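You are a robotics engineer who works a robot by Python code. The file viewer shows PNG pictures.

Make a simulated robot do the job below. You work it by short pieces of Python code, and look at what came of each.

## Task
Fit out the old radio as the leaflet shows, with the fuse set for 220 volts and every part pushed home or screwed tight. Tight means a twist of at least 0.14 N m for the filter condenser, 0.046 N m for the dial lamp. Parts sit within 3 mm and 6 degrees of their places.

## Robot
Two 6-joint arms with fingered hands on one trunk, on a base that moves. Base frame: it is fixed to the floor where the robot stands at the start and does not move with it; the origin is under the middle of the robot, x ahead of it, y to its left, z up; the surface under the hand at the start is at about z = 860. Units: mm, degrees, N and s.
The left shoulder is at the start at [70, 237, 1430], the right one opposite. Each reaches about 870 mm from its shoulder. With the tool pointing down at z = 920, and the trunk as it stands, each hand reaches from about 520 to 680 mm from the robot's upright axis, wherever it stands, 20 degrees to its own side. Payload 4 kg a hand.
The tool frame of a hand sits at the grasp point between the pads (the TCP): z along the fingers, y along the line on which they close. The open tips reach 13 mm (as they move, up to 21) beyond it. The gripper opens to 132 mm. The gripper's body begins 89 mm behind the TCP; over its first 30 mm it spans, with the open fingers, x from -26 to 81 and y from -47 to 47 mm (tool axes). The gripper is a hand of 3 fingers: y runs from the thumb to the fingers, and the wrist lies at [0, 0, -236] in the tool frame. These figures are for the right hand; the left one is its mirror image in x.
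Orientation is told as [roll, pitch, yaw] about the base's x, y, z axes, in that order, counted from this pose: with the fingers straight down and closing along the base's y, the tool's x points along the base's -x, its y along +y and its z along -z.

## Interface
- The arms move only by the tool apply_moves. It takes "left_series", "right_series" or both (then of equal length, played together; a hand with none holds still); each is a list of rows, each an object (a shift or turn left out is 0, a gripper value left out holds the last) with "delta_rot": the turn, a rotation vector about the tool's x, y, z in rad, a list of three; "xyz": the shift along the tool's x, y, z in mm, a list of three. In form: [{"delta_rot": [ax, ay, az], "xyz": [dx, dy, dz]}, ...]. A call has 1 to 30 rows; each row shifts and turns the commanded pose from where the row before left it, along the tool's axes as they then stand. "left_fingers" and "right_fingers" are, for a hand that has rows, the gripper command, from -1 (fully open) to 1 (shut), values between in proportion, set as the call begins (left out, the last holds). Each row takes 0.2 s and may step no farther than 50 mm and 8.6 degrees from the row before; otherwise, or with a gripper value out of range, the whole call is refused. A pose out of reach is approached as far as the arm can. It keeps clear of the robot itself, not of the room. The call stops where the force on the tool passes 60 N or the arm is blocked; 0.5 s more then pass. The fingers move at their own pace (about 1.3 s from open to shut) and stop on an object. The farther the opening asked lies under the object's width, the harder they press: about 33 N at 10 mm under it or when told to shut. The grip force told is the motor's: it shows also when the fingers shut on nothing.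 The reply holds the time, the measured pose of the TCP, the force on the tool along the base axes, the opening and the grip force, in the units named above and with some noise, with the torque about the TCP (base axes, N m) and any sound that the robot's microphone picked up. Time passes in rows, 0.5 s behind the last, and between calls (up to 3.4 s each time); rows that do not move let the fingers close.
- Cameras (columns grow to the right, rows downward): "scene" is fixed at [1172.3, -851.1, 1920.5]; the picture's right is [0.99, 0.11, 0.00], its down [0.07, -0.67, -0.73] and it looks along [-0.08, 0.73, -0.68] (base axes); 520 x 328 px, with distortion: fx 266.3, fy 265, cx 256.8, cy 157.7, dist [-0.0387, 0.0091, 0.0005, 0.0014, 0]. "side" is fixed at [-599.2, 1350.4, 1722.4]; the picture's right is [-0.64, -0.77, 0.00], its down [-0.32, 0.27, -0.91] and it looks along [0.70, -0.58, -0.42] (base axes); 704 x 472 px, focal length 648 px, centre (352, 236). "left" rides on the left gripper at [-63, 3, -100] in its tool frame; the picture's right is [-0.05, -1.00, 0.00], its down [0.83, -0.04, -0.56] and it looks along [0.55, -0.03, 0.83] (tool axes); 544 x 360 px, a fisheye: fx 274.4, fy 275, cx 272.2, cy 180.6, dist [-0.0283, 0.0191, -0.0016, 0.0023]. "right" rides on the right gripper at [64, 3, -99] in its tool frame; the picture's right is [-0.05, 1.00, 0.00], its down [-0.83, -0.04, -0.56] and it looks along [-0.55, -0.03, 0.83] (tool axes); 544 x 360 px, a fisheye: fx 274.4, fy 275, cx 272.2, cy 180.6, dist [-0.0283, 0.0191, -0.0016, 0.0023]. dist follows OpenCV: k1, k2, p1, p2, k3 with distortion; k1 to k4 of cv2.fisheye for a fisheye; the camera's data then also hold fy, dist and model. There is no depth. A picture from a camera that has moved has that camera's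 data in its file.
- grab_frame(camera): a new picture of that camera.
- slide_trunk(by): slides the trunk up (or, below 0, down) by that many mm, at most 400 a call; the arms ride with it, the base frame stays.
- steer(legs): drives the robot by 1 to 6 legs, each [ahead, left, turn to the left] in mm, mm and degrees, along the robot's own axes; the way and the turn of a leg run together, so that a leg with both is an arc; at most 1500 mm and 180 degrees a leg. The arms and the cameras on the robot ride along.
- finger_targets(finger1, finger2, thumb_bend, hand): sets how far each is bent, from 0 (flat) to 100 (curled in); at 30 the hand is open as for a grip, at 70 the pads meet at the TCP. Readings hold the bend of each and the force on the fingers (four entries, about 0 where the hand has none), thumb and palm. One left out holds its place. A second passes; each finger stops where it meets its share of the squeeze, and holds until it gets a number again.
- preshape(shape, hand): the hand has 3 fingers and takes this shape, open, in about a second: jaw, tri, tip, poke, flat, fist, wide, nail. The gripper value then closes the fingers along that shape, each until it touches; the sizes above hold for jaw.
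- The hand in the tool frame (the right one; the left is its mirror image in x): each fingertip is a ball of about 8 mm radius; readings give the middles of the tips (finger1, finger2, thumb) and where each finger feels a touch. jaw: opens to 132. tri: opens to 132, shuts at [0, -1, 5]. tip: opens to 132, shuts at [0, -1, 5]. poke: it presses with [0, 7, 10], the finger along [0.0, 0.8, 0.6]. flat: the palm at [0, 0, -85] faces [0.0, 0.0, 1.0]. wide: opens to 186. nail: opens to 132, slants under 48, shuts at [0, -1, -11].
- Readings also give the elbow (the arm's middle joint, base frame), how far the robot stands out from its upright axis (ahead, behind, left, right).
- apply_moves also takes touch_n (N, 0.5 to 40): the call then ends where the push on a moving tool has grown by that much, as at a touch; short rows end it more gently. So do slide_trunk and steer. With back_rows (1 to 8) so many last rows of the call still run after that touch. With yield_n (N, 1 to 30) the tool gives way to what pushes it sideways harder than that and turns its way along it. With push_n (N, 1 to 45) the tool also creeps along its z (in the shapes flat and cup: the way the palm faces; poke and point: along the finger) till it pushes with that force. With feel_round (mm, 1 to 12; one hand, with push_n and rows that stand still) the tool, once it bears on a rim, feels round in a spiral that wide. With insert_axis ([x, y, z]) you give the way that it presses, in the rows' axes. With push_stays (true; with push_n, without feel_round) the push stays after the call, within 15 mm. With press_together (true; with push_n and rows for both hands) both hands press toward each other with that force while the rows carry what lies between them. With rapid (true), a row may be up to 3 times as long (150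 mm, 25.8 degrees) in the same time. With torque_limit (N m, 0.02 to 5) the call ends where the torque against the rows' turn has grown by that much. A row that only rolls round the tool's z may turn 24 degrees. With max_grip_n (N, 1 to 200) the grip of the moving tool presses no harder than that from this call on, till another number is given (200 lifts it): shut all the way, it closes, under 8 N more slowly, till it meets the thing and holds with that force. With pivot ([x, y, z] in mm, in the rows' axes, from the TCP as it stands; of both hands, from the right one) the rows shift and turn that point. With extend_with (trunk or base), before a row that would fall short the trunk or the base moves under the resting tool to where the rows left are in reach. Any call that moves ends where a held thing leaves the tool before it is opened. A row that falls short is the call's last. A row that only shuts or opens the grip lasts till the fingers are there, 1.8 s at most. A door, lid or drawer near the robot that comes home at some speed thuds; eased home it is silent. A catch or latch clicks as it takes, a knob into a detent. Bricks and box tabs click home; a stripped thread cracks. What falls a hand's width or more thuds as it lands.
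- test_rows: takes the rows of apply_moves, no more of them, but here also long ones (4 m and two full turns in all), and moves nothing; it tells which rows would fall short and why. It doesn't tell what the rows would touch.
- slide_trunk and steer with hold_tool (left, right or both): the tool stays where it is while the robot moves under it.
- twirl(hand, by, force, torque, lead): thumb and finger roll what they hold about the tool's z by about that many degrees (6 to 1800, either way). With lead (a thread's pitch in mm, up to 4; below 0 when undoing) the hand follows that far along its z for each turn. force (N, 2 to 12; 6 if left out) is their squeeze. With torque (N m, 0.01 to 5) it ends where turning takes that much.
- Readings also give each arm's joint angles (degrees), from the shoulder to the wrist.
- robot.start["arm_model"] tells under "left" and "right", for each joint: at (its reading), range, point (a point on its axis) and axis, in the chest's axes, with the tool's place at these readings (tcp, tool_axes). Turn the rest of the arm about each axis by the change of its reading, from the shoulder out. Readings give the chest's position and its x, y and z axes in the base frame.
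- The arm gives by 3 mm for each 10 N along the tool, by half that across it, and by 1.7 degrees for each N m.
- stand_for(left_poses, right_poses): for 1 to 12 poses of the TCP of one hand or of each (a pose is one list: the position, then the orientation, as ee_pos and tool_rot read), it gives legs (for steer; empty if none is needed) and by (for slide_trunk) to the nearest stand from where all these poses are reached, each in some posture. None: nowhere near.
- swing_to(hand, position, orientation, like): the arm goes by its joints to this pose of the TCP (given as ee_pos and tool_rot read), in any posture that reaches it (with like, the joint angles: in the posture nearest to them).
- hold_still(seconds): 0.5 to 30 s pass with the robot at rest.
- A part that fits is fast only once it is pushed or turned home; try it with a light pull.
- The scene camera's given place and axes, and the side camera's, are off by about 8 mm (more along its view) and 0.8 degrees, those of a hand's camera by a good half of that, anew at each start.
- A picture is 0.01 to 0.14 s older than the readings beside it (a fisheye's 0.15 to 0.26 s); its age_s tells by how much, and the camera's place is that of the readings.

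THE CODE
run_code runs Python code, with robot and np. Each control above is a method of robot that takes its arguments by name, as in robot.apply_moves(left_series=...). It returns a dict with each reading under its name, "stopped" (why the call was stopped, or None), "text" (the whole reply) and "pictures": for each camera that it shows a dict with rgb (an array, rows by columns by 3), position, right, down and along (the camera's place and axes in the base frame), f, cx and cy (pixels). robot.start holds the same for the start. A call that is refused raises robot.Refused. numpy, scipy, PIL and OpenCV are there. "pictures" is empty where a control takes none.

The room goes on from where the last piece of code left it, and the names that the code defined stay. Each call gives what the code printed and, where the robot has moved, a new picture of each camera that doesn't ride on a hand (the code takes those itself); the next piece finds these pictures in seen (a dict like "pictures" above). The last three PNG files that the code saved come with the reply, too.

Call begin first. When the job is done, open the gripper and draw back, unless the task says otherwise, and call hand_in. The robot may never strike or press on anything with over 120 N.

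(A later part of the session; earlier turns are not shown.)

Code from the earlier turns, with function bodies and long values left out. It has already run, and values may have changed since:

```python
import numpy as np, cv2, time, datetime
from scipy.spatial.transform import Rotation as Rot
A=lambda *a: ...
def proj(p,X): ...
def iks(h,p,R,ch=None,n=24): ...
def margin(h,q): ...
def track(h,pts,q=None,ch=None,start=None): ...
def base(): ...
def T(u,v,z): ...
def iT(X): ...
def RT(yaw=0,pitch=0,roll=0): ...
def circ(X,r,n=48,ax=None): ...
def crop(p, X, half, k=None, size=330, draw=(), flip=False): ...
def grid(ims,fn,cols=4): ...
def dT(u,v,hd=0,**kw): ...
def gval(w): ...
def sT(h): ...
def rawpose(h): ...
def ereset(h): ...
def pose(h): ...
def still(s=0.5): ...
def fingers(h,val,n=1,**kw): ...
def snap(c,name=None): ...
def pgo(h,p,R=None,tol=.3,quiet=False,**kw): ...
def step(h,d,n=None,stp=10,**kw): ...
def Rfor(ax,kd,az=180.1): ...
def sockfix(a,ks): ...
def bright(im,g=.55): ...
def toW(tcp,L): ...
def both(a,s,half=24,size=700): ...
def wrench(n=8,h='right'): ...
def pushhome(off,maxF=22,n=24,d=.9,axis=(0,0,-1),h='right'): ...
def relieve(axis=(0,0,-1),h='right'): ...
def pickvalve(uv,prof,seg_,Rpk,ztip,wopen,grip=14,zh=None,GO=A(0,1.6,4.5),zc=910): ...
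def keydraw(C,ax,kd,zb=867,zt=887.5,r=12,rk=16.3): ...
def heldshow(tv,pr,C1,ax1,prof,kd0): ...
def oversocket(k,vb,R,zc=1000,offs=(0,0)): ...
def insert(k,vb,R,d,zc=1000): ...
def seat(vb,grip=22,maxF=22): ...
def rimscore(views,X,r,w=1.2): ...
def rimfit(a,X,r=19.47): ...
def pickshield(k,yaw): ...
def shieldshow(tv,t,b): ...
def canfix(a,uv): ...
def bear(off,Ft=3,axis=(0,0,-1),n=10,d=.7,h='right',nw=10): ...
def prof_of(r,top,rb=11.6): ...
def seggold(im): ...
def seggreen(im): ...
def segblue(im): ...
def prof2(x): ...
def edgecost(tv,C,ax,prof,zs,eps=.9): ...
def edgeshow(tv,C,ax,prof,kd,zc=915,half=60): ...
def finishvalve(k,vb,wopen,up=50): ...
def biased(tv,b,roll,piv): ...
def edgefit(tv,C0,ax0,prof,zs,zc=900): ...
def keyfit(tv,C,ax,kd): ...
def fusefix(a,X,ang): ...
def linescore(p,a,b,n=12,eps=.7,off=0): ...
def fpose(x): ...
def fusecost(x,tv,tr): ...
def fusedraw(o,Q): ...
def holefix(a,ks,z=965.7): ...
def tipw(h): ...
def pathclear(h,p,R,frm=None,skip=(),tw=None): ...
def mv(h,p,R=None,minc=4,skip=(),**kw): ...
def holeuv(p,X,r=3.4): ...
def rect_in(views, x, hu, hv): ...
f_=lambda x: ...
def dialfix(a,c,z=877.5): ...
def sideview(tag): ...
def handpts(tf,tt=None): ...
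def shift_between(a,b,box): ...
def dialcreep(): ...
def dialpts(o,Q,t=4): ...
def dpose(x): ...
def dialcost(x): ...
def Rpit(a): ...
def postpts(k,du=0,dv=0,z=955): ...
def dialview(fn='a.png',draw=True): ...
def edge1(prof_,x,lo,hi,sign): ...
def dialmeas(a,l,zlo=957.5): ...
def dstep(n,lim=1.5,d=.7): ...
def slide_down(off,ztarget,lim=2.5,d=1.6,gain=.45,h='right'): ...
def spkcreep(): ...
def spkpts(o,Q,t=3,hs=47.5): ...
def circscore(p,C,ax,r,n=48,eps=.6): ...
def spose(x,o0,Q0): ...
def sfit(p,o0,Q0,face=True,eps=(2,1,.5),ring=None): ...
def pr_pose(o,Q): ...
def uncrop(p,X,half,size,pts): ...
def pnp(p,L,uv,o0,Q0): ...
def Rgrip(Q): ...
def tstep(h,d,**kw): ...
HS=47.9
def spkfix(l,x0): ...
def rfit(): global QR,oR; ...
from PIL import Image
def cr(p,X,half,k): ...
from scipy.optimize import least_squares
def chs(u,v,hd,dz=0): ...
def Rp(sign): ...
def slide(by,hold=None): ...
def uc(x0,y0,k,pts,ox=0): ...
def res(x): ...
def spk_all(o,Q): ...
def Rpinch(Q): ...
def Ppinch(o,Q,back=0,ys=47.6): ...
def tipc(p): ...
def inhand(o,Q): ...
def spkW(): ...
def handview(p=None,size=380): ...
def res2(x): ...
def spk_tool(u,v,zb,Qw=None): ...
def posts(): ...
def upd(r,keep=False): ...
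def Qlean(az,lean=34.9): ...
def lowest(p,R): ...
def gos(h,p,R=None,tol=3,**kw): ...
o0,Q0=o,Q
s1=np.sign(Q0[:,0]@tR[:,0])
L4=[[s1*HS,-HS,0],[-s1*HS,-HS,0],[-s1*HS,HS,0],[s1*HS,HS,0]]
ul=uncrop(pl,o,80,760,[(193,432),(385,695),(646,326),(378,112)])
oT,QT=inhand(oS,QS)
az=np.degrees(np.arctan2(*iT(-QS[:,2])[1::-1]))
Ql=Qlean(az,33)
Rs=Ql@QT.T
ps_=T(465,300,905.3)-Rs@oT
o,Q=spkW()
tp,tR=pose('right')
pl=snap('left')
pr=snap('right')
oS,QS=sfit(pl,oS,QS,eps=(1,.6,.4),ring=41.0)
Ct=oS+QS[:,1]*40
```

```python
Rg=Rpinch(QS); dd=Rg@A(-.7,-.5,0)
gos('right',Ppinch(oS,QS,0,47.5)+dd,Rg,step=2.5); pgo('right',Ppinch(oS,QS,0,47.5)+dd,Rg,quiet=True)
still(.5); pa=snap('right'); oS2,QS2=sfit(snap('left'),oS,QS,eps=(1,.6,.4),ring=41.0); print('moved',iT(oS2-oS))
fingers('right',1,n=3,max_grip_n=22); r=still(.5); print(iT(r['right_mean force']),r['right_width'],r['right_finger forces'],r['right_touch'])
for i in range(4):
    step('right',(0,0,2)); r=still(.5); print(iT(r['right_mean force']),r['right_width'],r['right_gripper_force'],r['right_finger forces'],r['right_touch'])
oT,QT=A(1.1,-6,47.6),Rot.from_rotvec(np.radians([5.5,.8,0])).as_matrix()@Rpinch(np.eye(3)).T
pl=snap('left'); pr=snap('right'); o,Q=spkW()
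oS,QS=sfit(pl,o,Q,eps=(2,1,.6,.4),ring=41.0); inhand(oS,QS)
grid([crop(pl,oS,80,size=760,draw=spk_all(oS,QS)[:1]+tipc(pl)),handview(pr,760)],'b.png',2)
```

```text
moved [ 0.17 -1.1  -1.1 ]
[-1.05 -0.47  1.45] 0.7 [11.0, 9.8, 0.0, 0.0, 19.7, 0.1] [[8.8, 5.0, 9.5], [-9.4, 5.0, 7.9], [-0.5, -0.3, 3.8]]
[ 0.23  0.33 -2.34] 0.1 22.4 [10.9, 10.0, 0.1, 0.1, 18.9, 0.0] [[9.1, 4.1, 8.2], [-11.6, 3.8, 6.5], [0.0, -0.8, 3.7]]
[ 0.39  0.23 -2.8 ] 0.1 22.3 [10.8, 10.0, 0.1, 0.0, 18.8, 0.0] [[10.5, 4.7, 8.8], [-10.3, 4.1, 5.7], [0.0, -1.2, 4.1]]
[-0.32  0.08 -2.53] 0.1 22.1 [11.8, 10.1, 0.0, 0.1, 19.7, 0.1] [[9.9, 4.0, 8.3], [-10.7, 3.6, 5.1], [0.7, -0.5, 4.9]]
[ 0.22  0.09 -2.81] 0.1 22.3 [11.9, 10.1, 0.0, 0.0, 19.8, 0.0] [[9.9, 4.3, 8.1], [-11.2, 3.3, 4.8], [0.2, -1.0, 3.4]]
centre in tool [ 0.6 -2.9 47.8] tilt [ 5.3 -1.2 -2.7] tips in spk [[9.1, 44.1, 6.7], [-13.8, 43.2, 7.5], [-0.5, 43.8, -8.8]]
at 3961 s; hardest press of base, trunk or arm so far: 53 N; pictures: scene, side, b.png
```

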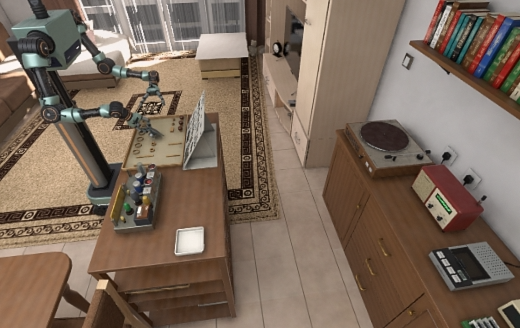

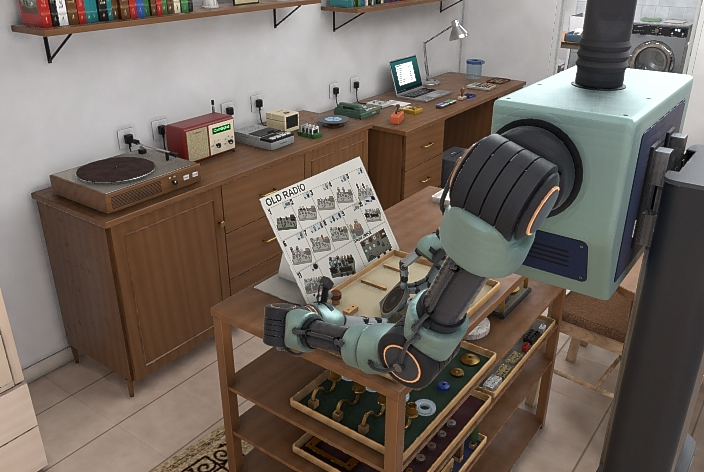

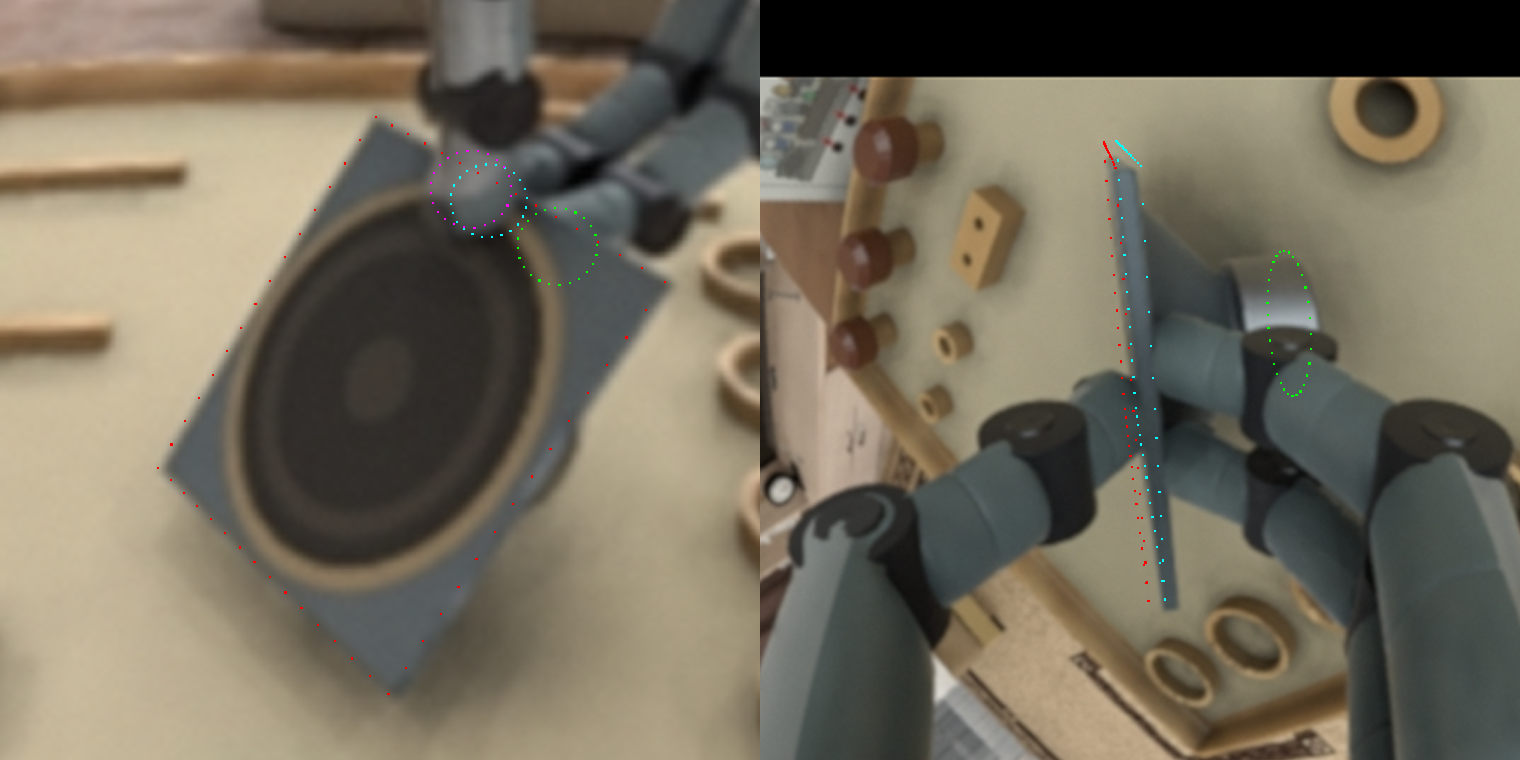

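```python
tp,tR=pose('right')
pts=[(tp+A(0,0,28),tR),(T(470,300,985),RT(126)),(T(470,300,988),RT(-180)),(T(470,300,988),RT(-135)),(T(470,300,988),RT(-90))]
for i in range(1,6): print(track('right',pts[:i]))
gos('left',T(375,500,1005),RT(-80,-70))
for p_,R_ in pts: gos('right',p_,R_,step=6,astep=3)
r=still(1); sT('right'); print(r['right_finger forces'],r['right_touch'])
pl=snap('left'); pr=snap('right'); o,Q=spkW()
oS,QS=sfit(pl,o,Q,eps=(2,1,.6,.4),ring=41.0); inhand(oS,QS)
grid([crop(pl,o,75,size=760,draw=spk_all(oS,QS)[:1]),handview(pr,760)],'b.png',2)
```

```text
(array([ -3.,  26.,   0.,  99.,  47., -66., 145.]), np.float64(27.0), np.float64(0.0))
(array([  23.,    5.,    0.,   81.,    5., -104.,  143.]), np.float64(11.2), np.float64(0.2))
(array([  23.,    5.,    0.,   81.,    5., -104.,   89.]), np.float64(10.7), np.float64(0.2))
(array([  23.,    5.,    0.,   81.,    5., -104.,   44.]), np.float64(10.7), np.float64(0.2))
(array([  23.,    5.,    0.,   81.,    5., -104.,   -1.]), np.float64(10.7), np.float64(0.2))
  !! left hand out of reach, approached as far as the arm can: row 2 (row 2: the arm would meet the robot's body; short by 15.0 mm and 2.0 degrees)
Traceback (most recent call last):
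  File "code264", line 4, in <module>
    gos('left',T(375,500,1005),RT(-80,-70))
    ~~~^^^^^^^^^^^^^^^^^^^^^^^^^^^^^^^^^^^^
  File "code259", line 5, in gos
    if e>tol or 'out of reach' in t or 'leant' in t: raise RuntimeError('fell short by %.1f: %s'%(e,[l for l in t.split('\n') if not l.startswith(('left_','right_'))]))
                                                     ^^^^^^^^^^^^^^^^^^^^^^^^^^^^^^^^^^^^^^^^^^^^^^^^^^^^^^^^^^^^^^^^^^^^^^^^^^^^^^^^^^^^^^^^^^^^^^^^^^^^^^^^^^^^^^^^^^^
RuntimeError: fell short by 38.7: ['t: 3962.1', "left hand out of reach, approached as far as the arm can: row 2 (row 2: the arm would meet the robot's body; short by 15.0 mm and 2.0 degrees)", "left joints allow a turn about the tool's z of: [160.0, -170.0]", 'trunk travel left (down, up): [-897.0, 43.0]', 'robot x, y, heading: [-194.3, 528.8, 14.0]', 'stands out: [558.0, 270.0, 300.0, 426.0]', 'chest position: [-191.2, 529.0, 1455.2]', 'chest axes: [[0.9709, 0.2394, -0.0021], [-0.2394, 0.9709, 0.0009], [0.0023, -0.0004, 1.0]]', 'hardest press of base, trunk or arm so far: 53 N']
at 3962 s; hardest press of base, trunk or arm so far: 53 N; pictures: scene, side
```

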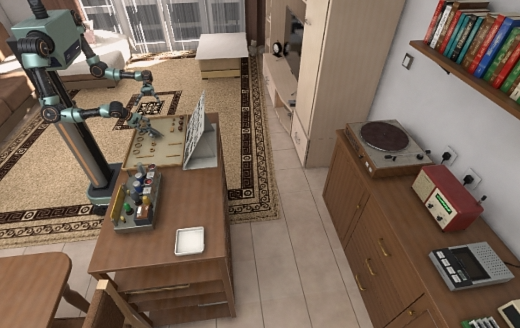

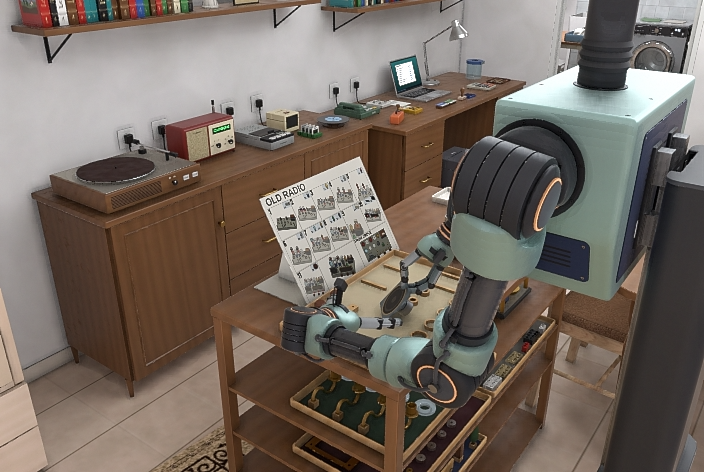

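```python
sT('left'); ereset('left'); print(track('left',[(T(395,550,1005),RT(-88,-72))]))
gos('left',T(395,550,1005),RT(-88,-72)); sT('left')
for p_,R_ in pts: gos('right',p_,R_,step=6,astep=3)
r=still(1); sT('right'); print(r['right_finger forces'],r['right_touch'])
pl=snap('left'); pr=snap('right'); o,Q=spkW()
oS,QS=sfit(pl,o,Q,eps=(2,1,.6,.4),ring=41.0); inhand(oS,QS)
grid([crop(pl,o,75,size=760,draw=spk_all(oS,QS)[:1]),handview(pr,760)],'b.png',2)
```

```text
left t 3962.1 uvz [412.5 499.5 995.5] rpy [  0.2 -69.9 -85.9] F [ 0.2  0.3 -0.3] M [0.049, -0.012, -0.03] w 132.3 g 0.2 q [  8 -10   0  74  61 -81  -5]
(array([  7.,  -4.,   0.,  77.,  67., -85.,  -4.]), np.float64(15.8), np.float64(0.0))
Traceback (most recent call last):
  File "code265", line 2, in <module>
    gos('left',T(395,550,1005),RT(-88,-72)); sT('left')
    ~~~^^^^^^^^^^^^^^^^^^^^^^^^^^^^^^^^^^^^
  File "code259", line 5, in gos
    if e>tol or 'out of reach' in t or 'leant' in t: raise RuntimeError('fell short by %.1f: %s'%(e,[l for l in t.split('\n') if not l.startswith(('left_','right_'))]))
                                                     ^^^^^^^^^^^^^^^^^^^^^^^^^^^^^^^^^^^^^^^^^^^^^^^^^^^^^^^^^^^^^^^^^^^^^^^^^^^^^^^^^^^^^^^^^^^^^^^^^^^^^^^^^^^^^^^^^^^
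RuntimeError: fell short by 3.4: ['t: 3963.3', "left joints allow a turn about the tool's z of: [160.0, -170.0]", 'trunk travel left (down, up): [-897.0, 43.0]', 'robot x, y, heading: [-194.3, 528.8, 14.0]', 'stands out: [538.0, 270.0, 294.0, 427.0]', 'chest position: [-191.2, 529.1, 1455.2]', 'chest axes: [[0.9709, 0.2394, -0.0021], [-0.2394, 0.9709, 0.0009], [0.0022, -0.0004, 1.0]]', 'hardest press of base, trunk or arm so far: 53 N']
at 3963 s; hardest press of base, trunk or arm so far: 53 N; pictures: scene, side
```

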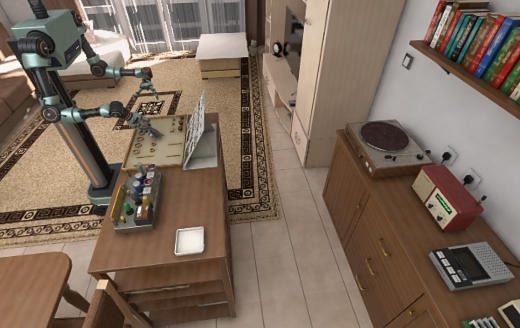

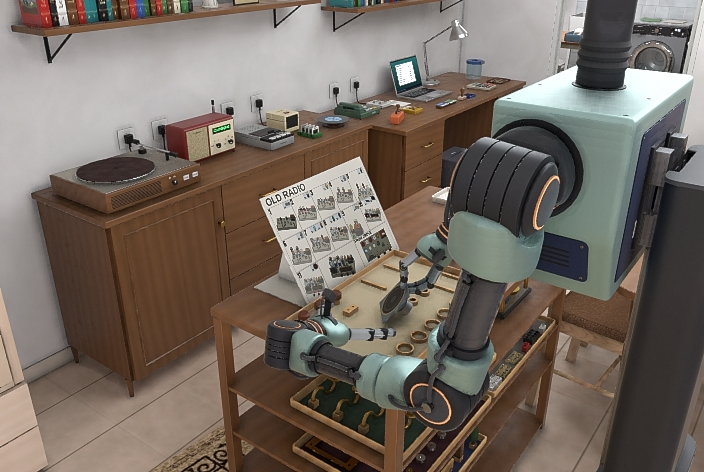

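```python
for p_,R_ in pts: gos('right',p_,R_,step=6,astep=3)
r=still(1); sT('right'); print(r['right_finger forces'],r['right_touch'])
pl=snap('left'); pr=snap('right'); o,Q=spkW()
oS,QS=sfit(pl,o,Q,eps=(2,1,.6,.4),ring=41.0); inhand(oS,QS)
grid([crop(pl,o,75,size=760,draw=spk_all(oS,QS)[:1]),handview(pr,760)],'b.png',2)
```

```text
right t 3979.6 uvz [470.1 300.7 988.7] rpy [ -0.   0. -90.] F [ 0.1  0.5 -2.6] M [0.044, 0.01, 0.0] w 0.2 g 22.2 q [  22    3    0   84    3 -106    0]
[10.5, 9.7, 0.0, 0.0, 19.9, 0.0] [[10.6, 1.9, 4.2], [-10.7, 3.0, 4.1], [-0.4, -1.5, 4.7]]
centre in tool [ 5.6 -4.9 46.5] tilt [ 5.  -3.4 -0.9] tips in spk [[3.9, 42.7, 8.2], [-20.3, 42.4, 8.4], [-7.4, 42.3, -6.5]]
at 3980 s; hardest press of base, trunk or arm so far: 53 N; pictures: scene, side, b.png
```

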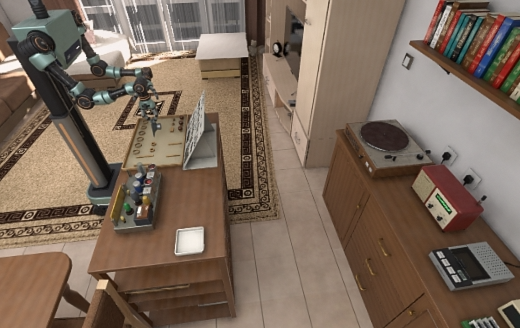

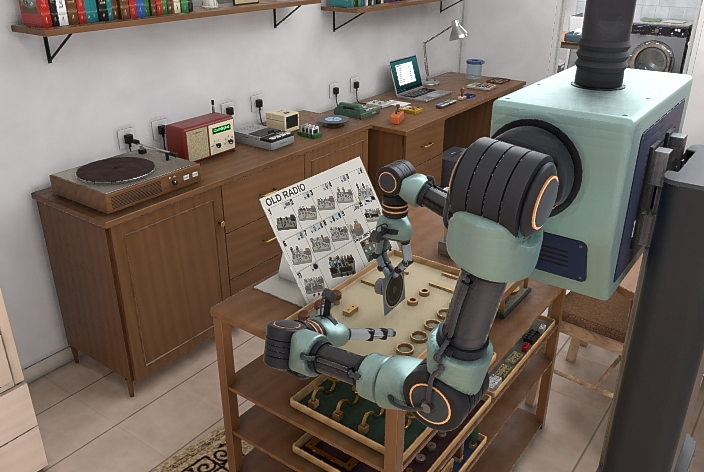

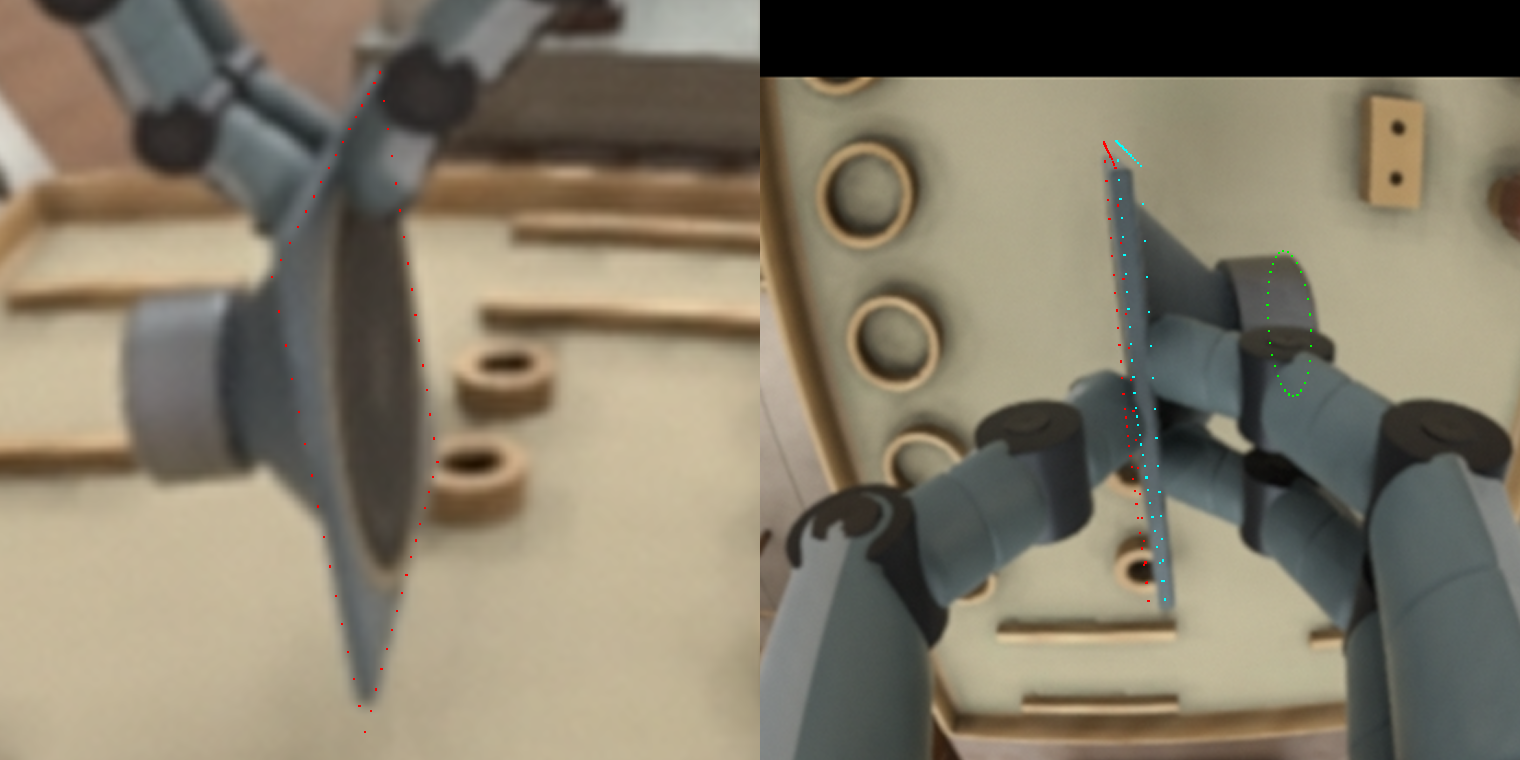

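```python
tv=[]
for yw in (-150,-190):
    gos('right',T(470,300,988),RT(yw),step=6,astep=4); still(.7)
    a=snap('left'); o,Q=spkW(); o_,Q_=sfit(a,o,Q,eps=(2,1,.6,.4),ring=41.0); tv.append((a,o_,Q_,inhand(o_,Q_)))
prr=snap('right'); tp,tR=pose('right')
grid([crop(a,o_,75,size=500,draw=spk_all(o_,Q_)[:1]+[circ(o_,41,48,Q_[:,2])]) for a,o_,Q_,_ in tv]+[crop(prr,tp+tR@A(8,0,4),72,size=500)],'b.png',3)
Image.fromarray(np.hstack([prr['rgb'][10:70,240:300],prr['rgb'][215:275,250:310]])).resize((1440,720),Image.LANCZOS).save('a.png')
```

```text
centre in tool [-1. -9. 45.] tilt [ 4.1 -1.2 -3.7] tips in spk [[11.3, 41.3, 13.8], [-12.9, 41.9, 12.8], [0.8, 41.6, -1.4]]
centre in tool [-1.3 -6.2 46.5] tilt [ 4.5 -1.8 -2.2] tips in spk [[11.8, 42.8, 10.3], [-12.5, 43.1, 9.9], [0.8, 42.9, -4.7]]
at 3987 s; hardest press of base, trunk or arm so far: 53 N; pictures: scene, side, b.png, a.png
```

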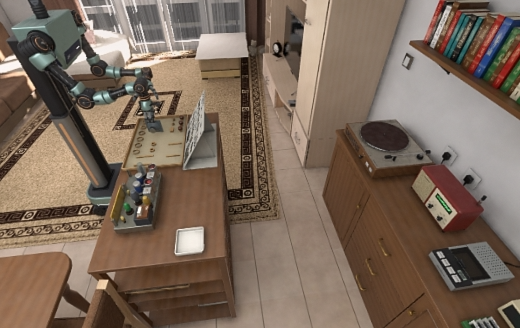

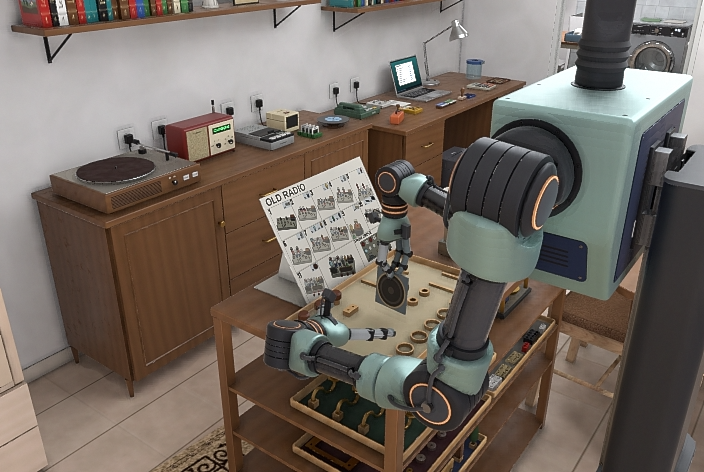

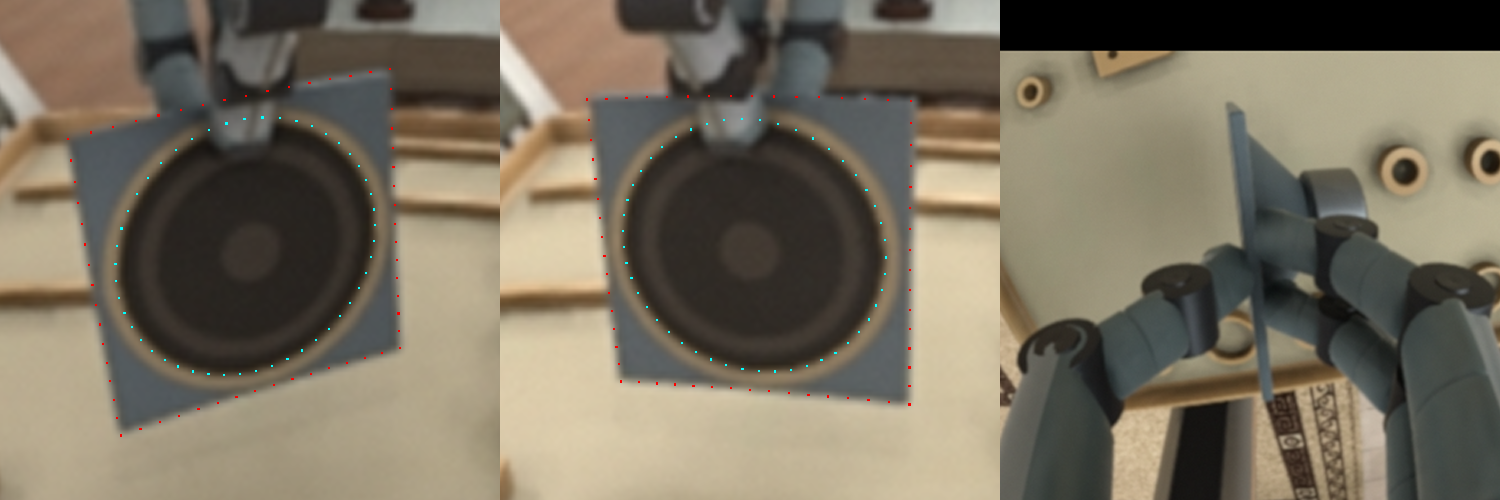

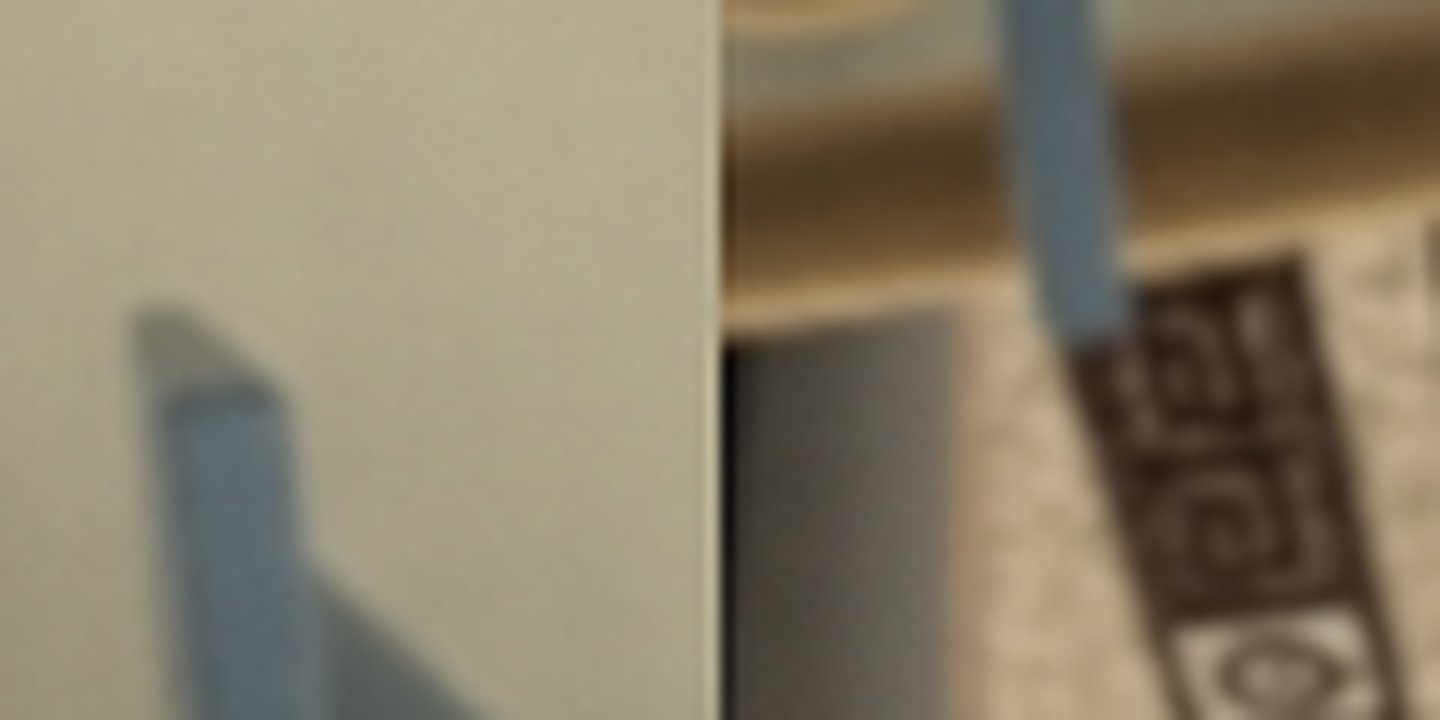

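```python
TK=3.6
o0,Q0=spkW(); s1=np.sign(Q0[:,0]@tR[:,0])
Lr=[[s1*HS,-HS,0],[s1*HS,-HS,TK],[s1*HS,HS,0],[s1*HS,HS,TK],[-s1*HS,HS,0],[-s1*HS,HS,TK]]
ur=np.vstack([uc(240,10,12,[(128,312),(184,303),(160,395),(283,385)]),uc(250,215,12,[(1052,345),(1135,340)],720)])
def res3(x):
    o,Q=spose(x,o0,Q0); e=np.degrees(Rot.from_matrix(tR.T@Q@Rpinch(np.eye(3))).as_rotvec())
    return np.r_[(proj(prr,o+A(Lr)@Q.T)-ur).ravel(),(e[1]+1.5)/1.0]
s_=least_squares(res3,np.zeros(6)); print(s_.fun.round(2)); oS,QS=spose(s_.x,o0,Q0); oT,QT=inhand(oS,QS)
for dz in (0,-20):
  for bu,bv in ((-170,115),(-190,115),(-170,140)):
    c=chs(bu,bv,0,dz); out=[]
    for zb in (975,905):
        s=iks('right',*spk_tool(392.2,-129,zb),c,n=8); out.append([(np.round(q,0).astype(int).tolist(),round(margin('right',q))) for q in s][:1])
    s=iks('left',T(392,bv-35,1035),RT(-90,-68),c,n=8); out.append([(np.round(q,0).astype(int).tolist(),round(margin('left',q))) for q in s][:1])
    print(dz,bu,bv,out)
```

```text
[-0.28 -0.02  0.29  0.1   0.01  0.16 -0.01 -0.19 -0.02  0.26  0.   -0.27  0.16]
centre in tool [-1.2 -5.1 46.4] tilt [ 5.4 -1.3 -2.4] tips in spk [[12.0, 42.7, 8.5], [-12.2, 43.2, 8.0], [1.1, 42.6, -6.5]]
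0 -170 115 [[([25, 3, 0, 85, 5, -105, 3], 10)], [([23, 3, 0, 76, 5, -93, 2], 22)], [([33, -6, 0, 39, 64, -79, -14], 17)]]
0 -190 115 [[([28, 3, 0, 80, 5, -103, 2], 12)], [([27, 3, 0, 70, 4, -91, 2], 24)], [([42, -6, 0, 23, 67, -76, -21], 17)]]
0 -170 140 [[([25, 7, 0, 85, 9, -105, 2], 10)], [([23, 6, 0, 75, 8, -93, 1], 22)], [([33, -6, 0, 39, 64, -79, -14], 17)]]
-20 -170 115 [[([26, 4, 0, 88, 5, -108, 3], 7)], [([23, 3, 0, 79, 5, -97, 2], 18)], [([31, -6, 0, 47, 63, -81, -9], 17)]]
-20 -190 115 [[([29, 3, 0, 82, 5, -106, 3], 9)], [([27, 3, 0, 73, 4, -95, 2], 20)], [([37, -6, 0, 35, 64, -79, -14], 17)]]
-20 -170 140 [[([26, 7, 0, 87, 9, -108, 3], 7)], [([23, 7, 0, 78, 8, -96, 1], 19)], [([31, -6, 0, 47, 63, -81, -9], 17)]]
at 3987 s; hardest press of base, trunk or arm so far: 53 N; pictures: none, as the robot has not moved
```

```python
b=iT((*base()[:2],0))
gos('right',T(470,300,990),RT(-140),step=6,astep=4)
gos('right',*spk_tool(b[0]+560,b[1]-245,903),step=6,astep=3)
gos('left',T(b[0]+560,b[1]-25,1000),RT(-90,-68),tol=6); sT('left')
dT(-170,335); sT('right')
slide(38); r=still(.5)
b=iT((*base()[:2],0))
gos('right',*spk_tool(b[0]+560,b[1]-238,982),step=8,astep=3); r=still(1)
sT('right'); sT('left'); print(r['right_finger forces'],r['right_touch'])
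o,Q=spkW(); print('lowest',np.vstack(spk_all(o,Q))[:,2].min())
pl=snap('left'); pr=snap('right')
grid([crop(pl,o,75,size=760,draw=spk_all(o,Q)[:2]),handview(pr,760)],'b.png',2)
```

```text
left t 3995.2 uvz [499.1 535.7 999.5] rpy [ -0.2 -68.1 -90. ] F [0.8 0.8 0.5] M [-0.027, 0.017, -0.03] w 132.3 g 0.0 q [ 30  -4   0  45  66 -82 -12]
base [-247.7  283.8   13.9]
base uv [-171.68  335.29]
right t 3997.6 uvz [386.3  93.4 998.6] rpy [  5.3   1.5 -92.5] F [ 0.7  0.4 -1.9] M [-0.002, -0.01, 0.02] w 0.1 g 21.5 q [  23    2    0   84    3 -101    3]
trunk [-935.0, 5.0] None
right t 4001.7 uvz [ 386.5   97.9 1076.4] rpy [  5.4   1.5 -92.4] F [ 0.1  0.1 -2.3] M [-0.01, 0.085, -0.01] w 0.1 g 22.1 q [  25    1    0   89    2 -108    3]
left t 4001.7 uvz [ 386.8  314.1 1036.3] rpy [ -0.5 -67.9 -89.7] F [ 0.5  0.6 -0.3] M [0.002, -0.032, -0.02] w 132.3 g 0.0 q [ 30  -4   0  46  65 -82 -12]
[10.0, 9.8, 0.0, 0.0, 19.8, 0.0] [[10.9, 2.9, 4.0], [-11.8, 3.1, 4.4], [-0.6, -1.9, 4.9]]
lowest 981.8461789337996
at 4002 s; hardest press of base, trunk or arm so far: 53 N; pictures: scene, side, b.png
```

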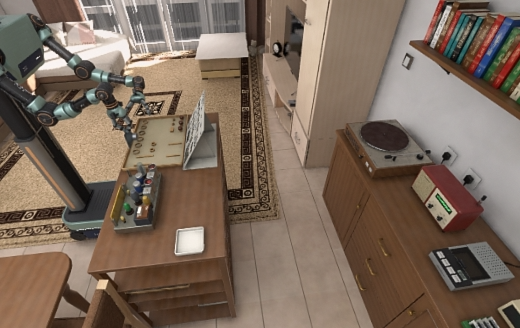

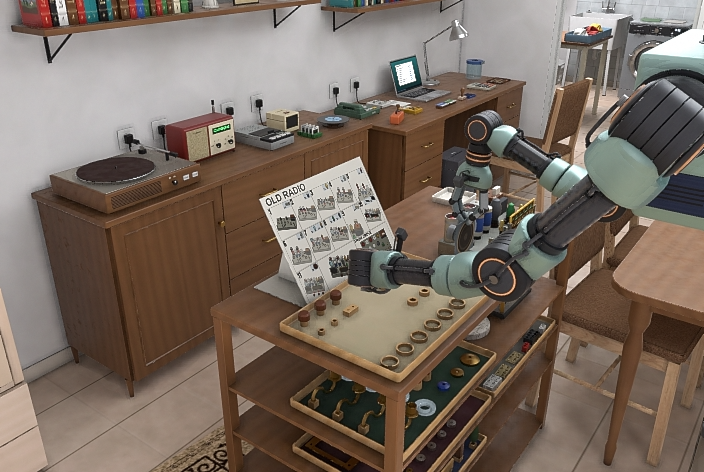

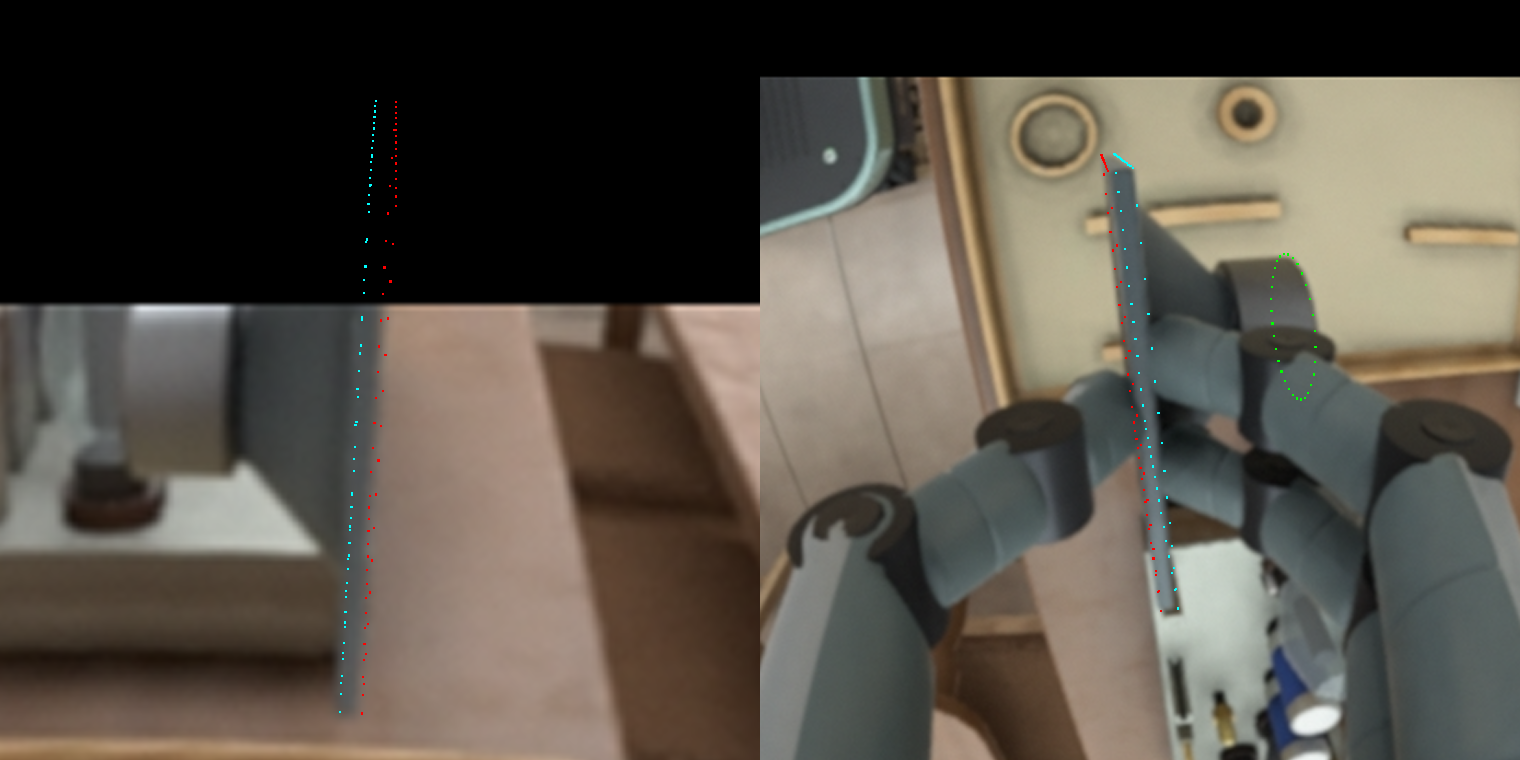

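```python
b=iT((*base()[:2],0))
r=robot.steer(legs=[[-168-b[0],122-b[1],0]],touch_n=6); upd(r); ereset('right'); ereset('left'); print(r['stopped'],iT((*base()[:2],0)),r['chest axes'][2])
r=still(1); sT('right'); print(r['right_finger forces'],r['right_touch'])
gos('right',*spk_tool(392.2,-129,982),step=5); gos('right',*spk_tool(392.2,-129,963),step=4); pgo('right',*spk_tool(392.2,-129,963),quiet=True)
gos('left',T(392.2,75,1015),RT(-90,-68),tol=6); sT('left')
still(1)
def slotview(size=760):
    global pl,pr
    pl=snap('left'); pr=snap('right'); o,Q=spkW(); D=spkpts(o,Q,TK,HS)[:2]
    grid([crop(pl,T(392,-110,962),45,size=size,draw=D+posts()),crop(pr,T(392,-85,958),24,size=size,draw=D+posts())],'b.png',2)
    grid([crop(pl,T(392,-110,962),45,size=size),crop(pr,T(392,-85,958),24,size=size)],'a.png',2)
slotview()
```

```text
None [-171.31  125.16    0.  ] [0.0066, -0.0138, 0.9999]
right t 4007.5 uvz [ 389.4 -119.1 1078.9] rpy [  5.3   1.7 -92.4] F [ 0.   0.2 -2.8] M [-0.005, 0.022, 0.0] w 0.1 g 22.1 q [  25   -2    0   90   -1 -109    3]
[10.1, 9.7, 0.0, 0.1, 19.7, 0.1] [[11.3, 2.1, 4.4], [-12.1, 2.8, 3.4], [0.4, -1.5, 4.4]]
left t 4011.9 uvz [ 393.    74.5 1015.3] rpy [ -0. -68. -90.] F [-0.  -0.1  0.6] M [0.012, 0.007, -0.04] w 132.3 g 0.0 q [ 34  -5   0  35  67 -79 -18]
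at 4013 s; hardest press of base, trunk or arm so far: 53 N; pictures: scene, side, b.png, a.png
```

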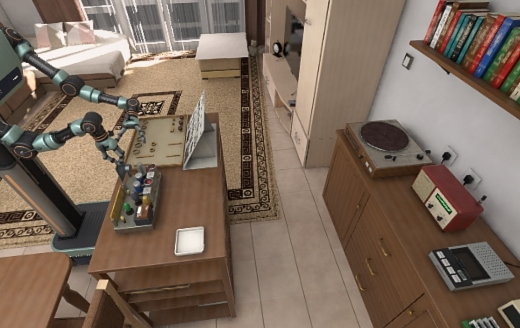

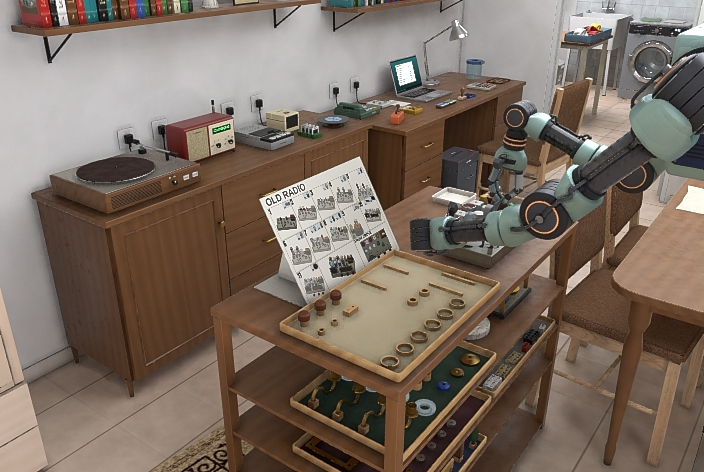

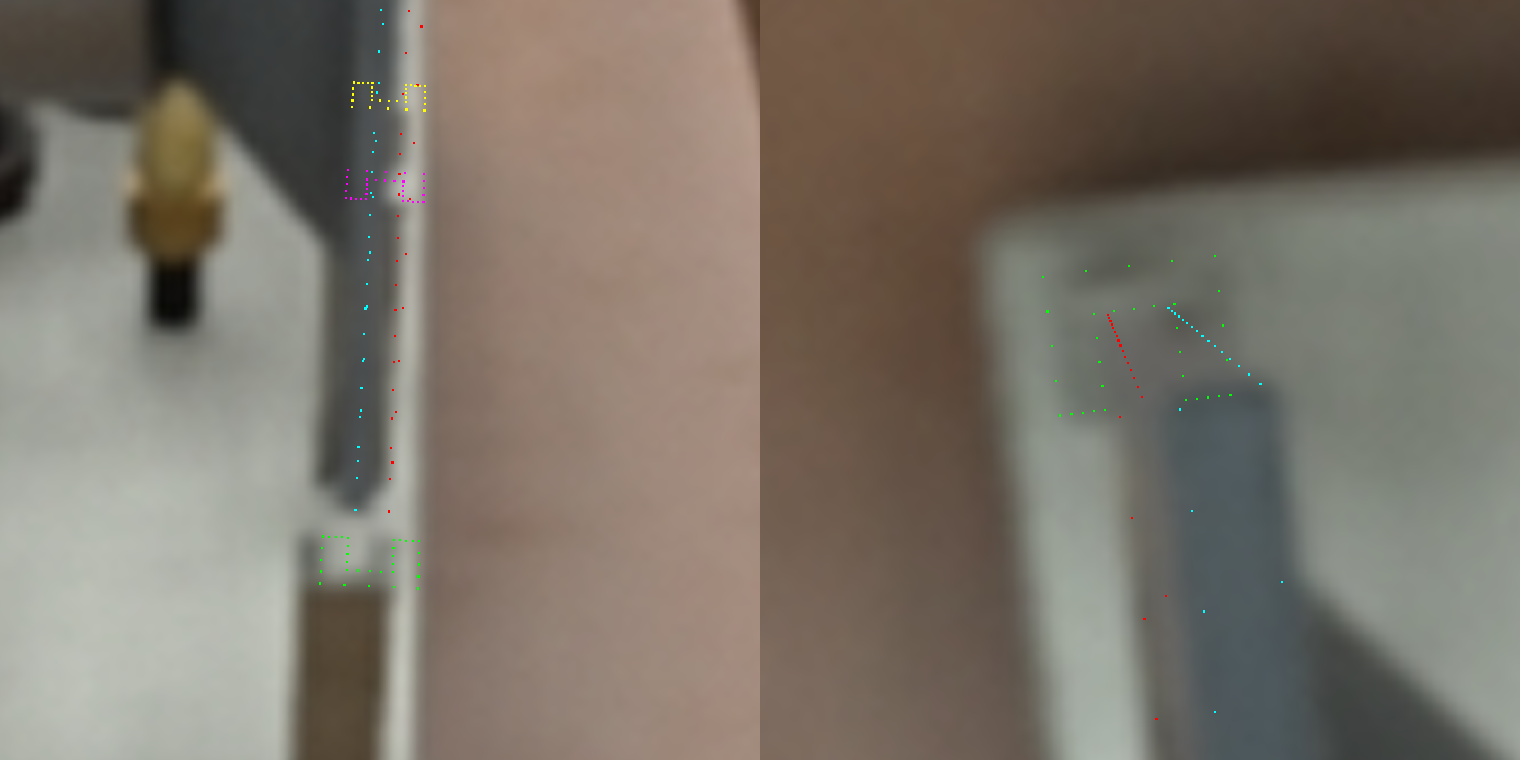

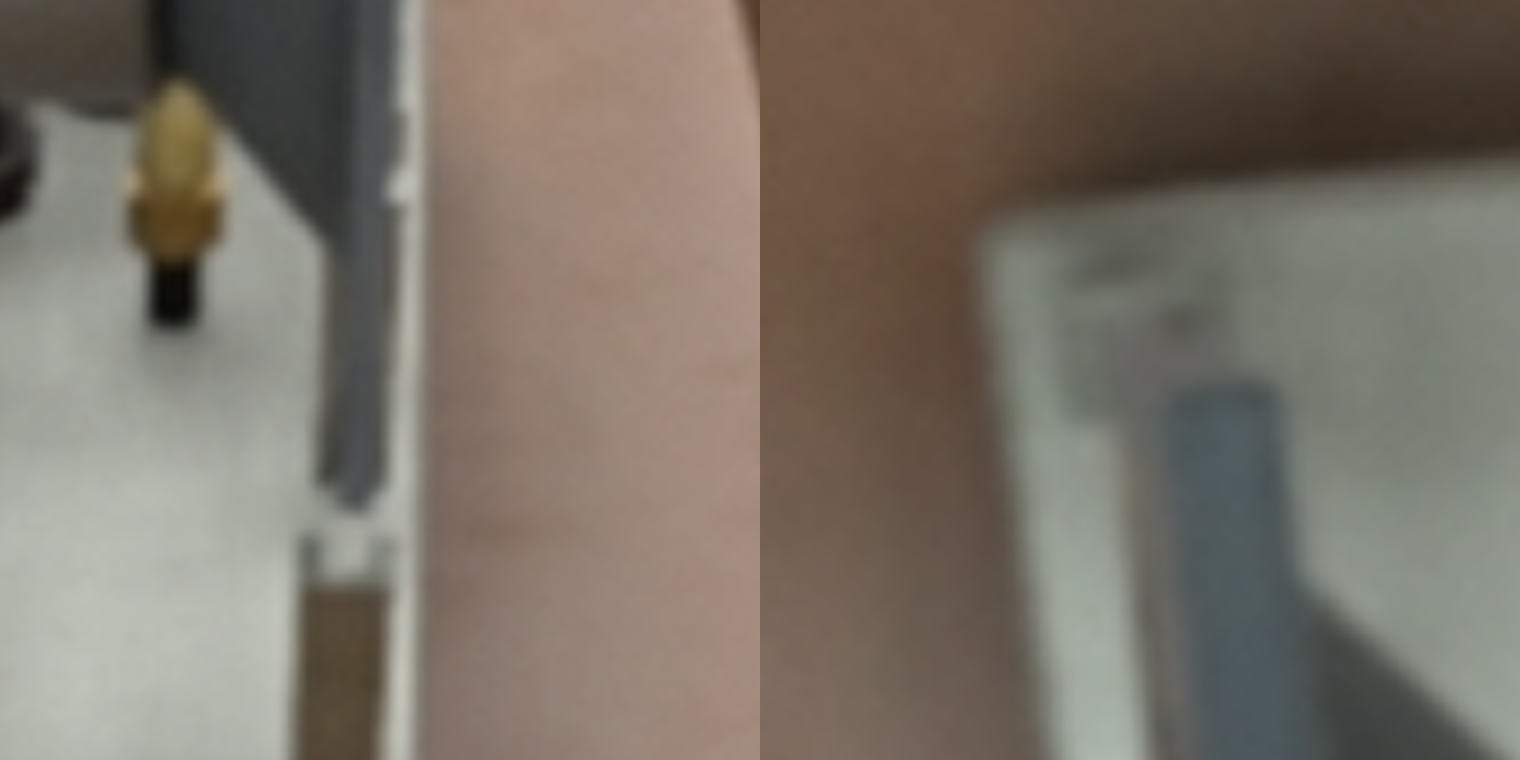

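```python
pgo('right',*spk_tool(392.8,-129.3,959),quiet=True)
def edgepos():
    tp,tR=rawpose('right'); return iT(tp+tR@(oT+QT@A(0,-HS,TK/2)))
def lower(n,d=1.0,lim=1.2,zmin=0):
    for i in range(n):
        r=step('right',(0,0,-d)); t=r['text']; r=still(.5); F=iT(r['right_mean force'])+A(0,0,2.55); e=edgepos()
        print(e.round(1),F.round(1),r['right_finger forces'])
        if np.linalg.norm(F)>lim or e[2]<zmin or 'heard' in t+r['text']: break
lower(10,zmin=949)
slotview()
```

```text
[ 392.2 -129.2  958.4] [0. 0. 0.] [10.6, 10.2, 0.0, 0.1, 20.8, 0.0]
[ 392.6 -127.7  956.7] [ 0.1 -0.1 -0. ] [10.6, 10.2, 0.0, 0.0, 20.7, 0.0]
[ 394.3 -129.3  955.3] [ 0.1 -0.1 -0.1] [10.6, 10.2, 0.0, 0.0, 20.7, 0.1]
[ 392.8 -127.4  955.4] [ 0.2  0.1 -0.4] [10.6, 10.3, 0.0, 0.1, 20.7, 0.1]
[ 392.2 -128.3  953.2] [0.1 0.1 0.2] [10.5, 10.3, 0.1, 0.0, 20.6, 0.0]
[ 392.3 -128.4  953.2] [ 0.3 -0.1 -0.1] [10.5, 10.3, 0.0, 0.1, 20.6, 0.0]
[ 392.7 -129.4  952.4] [-0.  -0.3 -0. ] [10.5, 10.3, 0.0, 0.1, 20.7, 0.0]
[ 392.6 -129.1  950.2] [ 0.4  0.3 -0. ] [10.4, 10.3, 0.0, 0.0, 20.6, 0.0]
[ 392.7 -128.6  950.3] [-0.  -0.1 -0.3] [10.4, 10.3, 0.0, 0.0, 20.5, 0.0]
[ 392.1 -128.3  949.3] [ 0.3 -0.1 -0.1] [10.4, 10.5, 0.0, 0.1, 20.6, 0.0]
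at 4024 s; hardest press of base, trunk or arm so far: 53 N; pictures: scene, side, b.png, a.png
```

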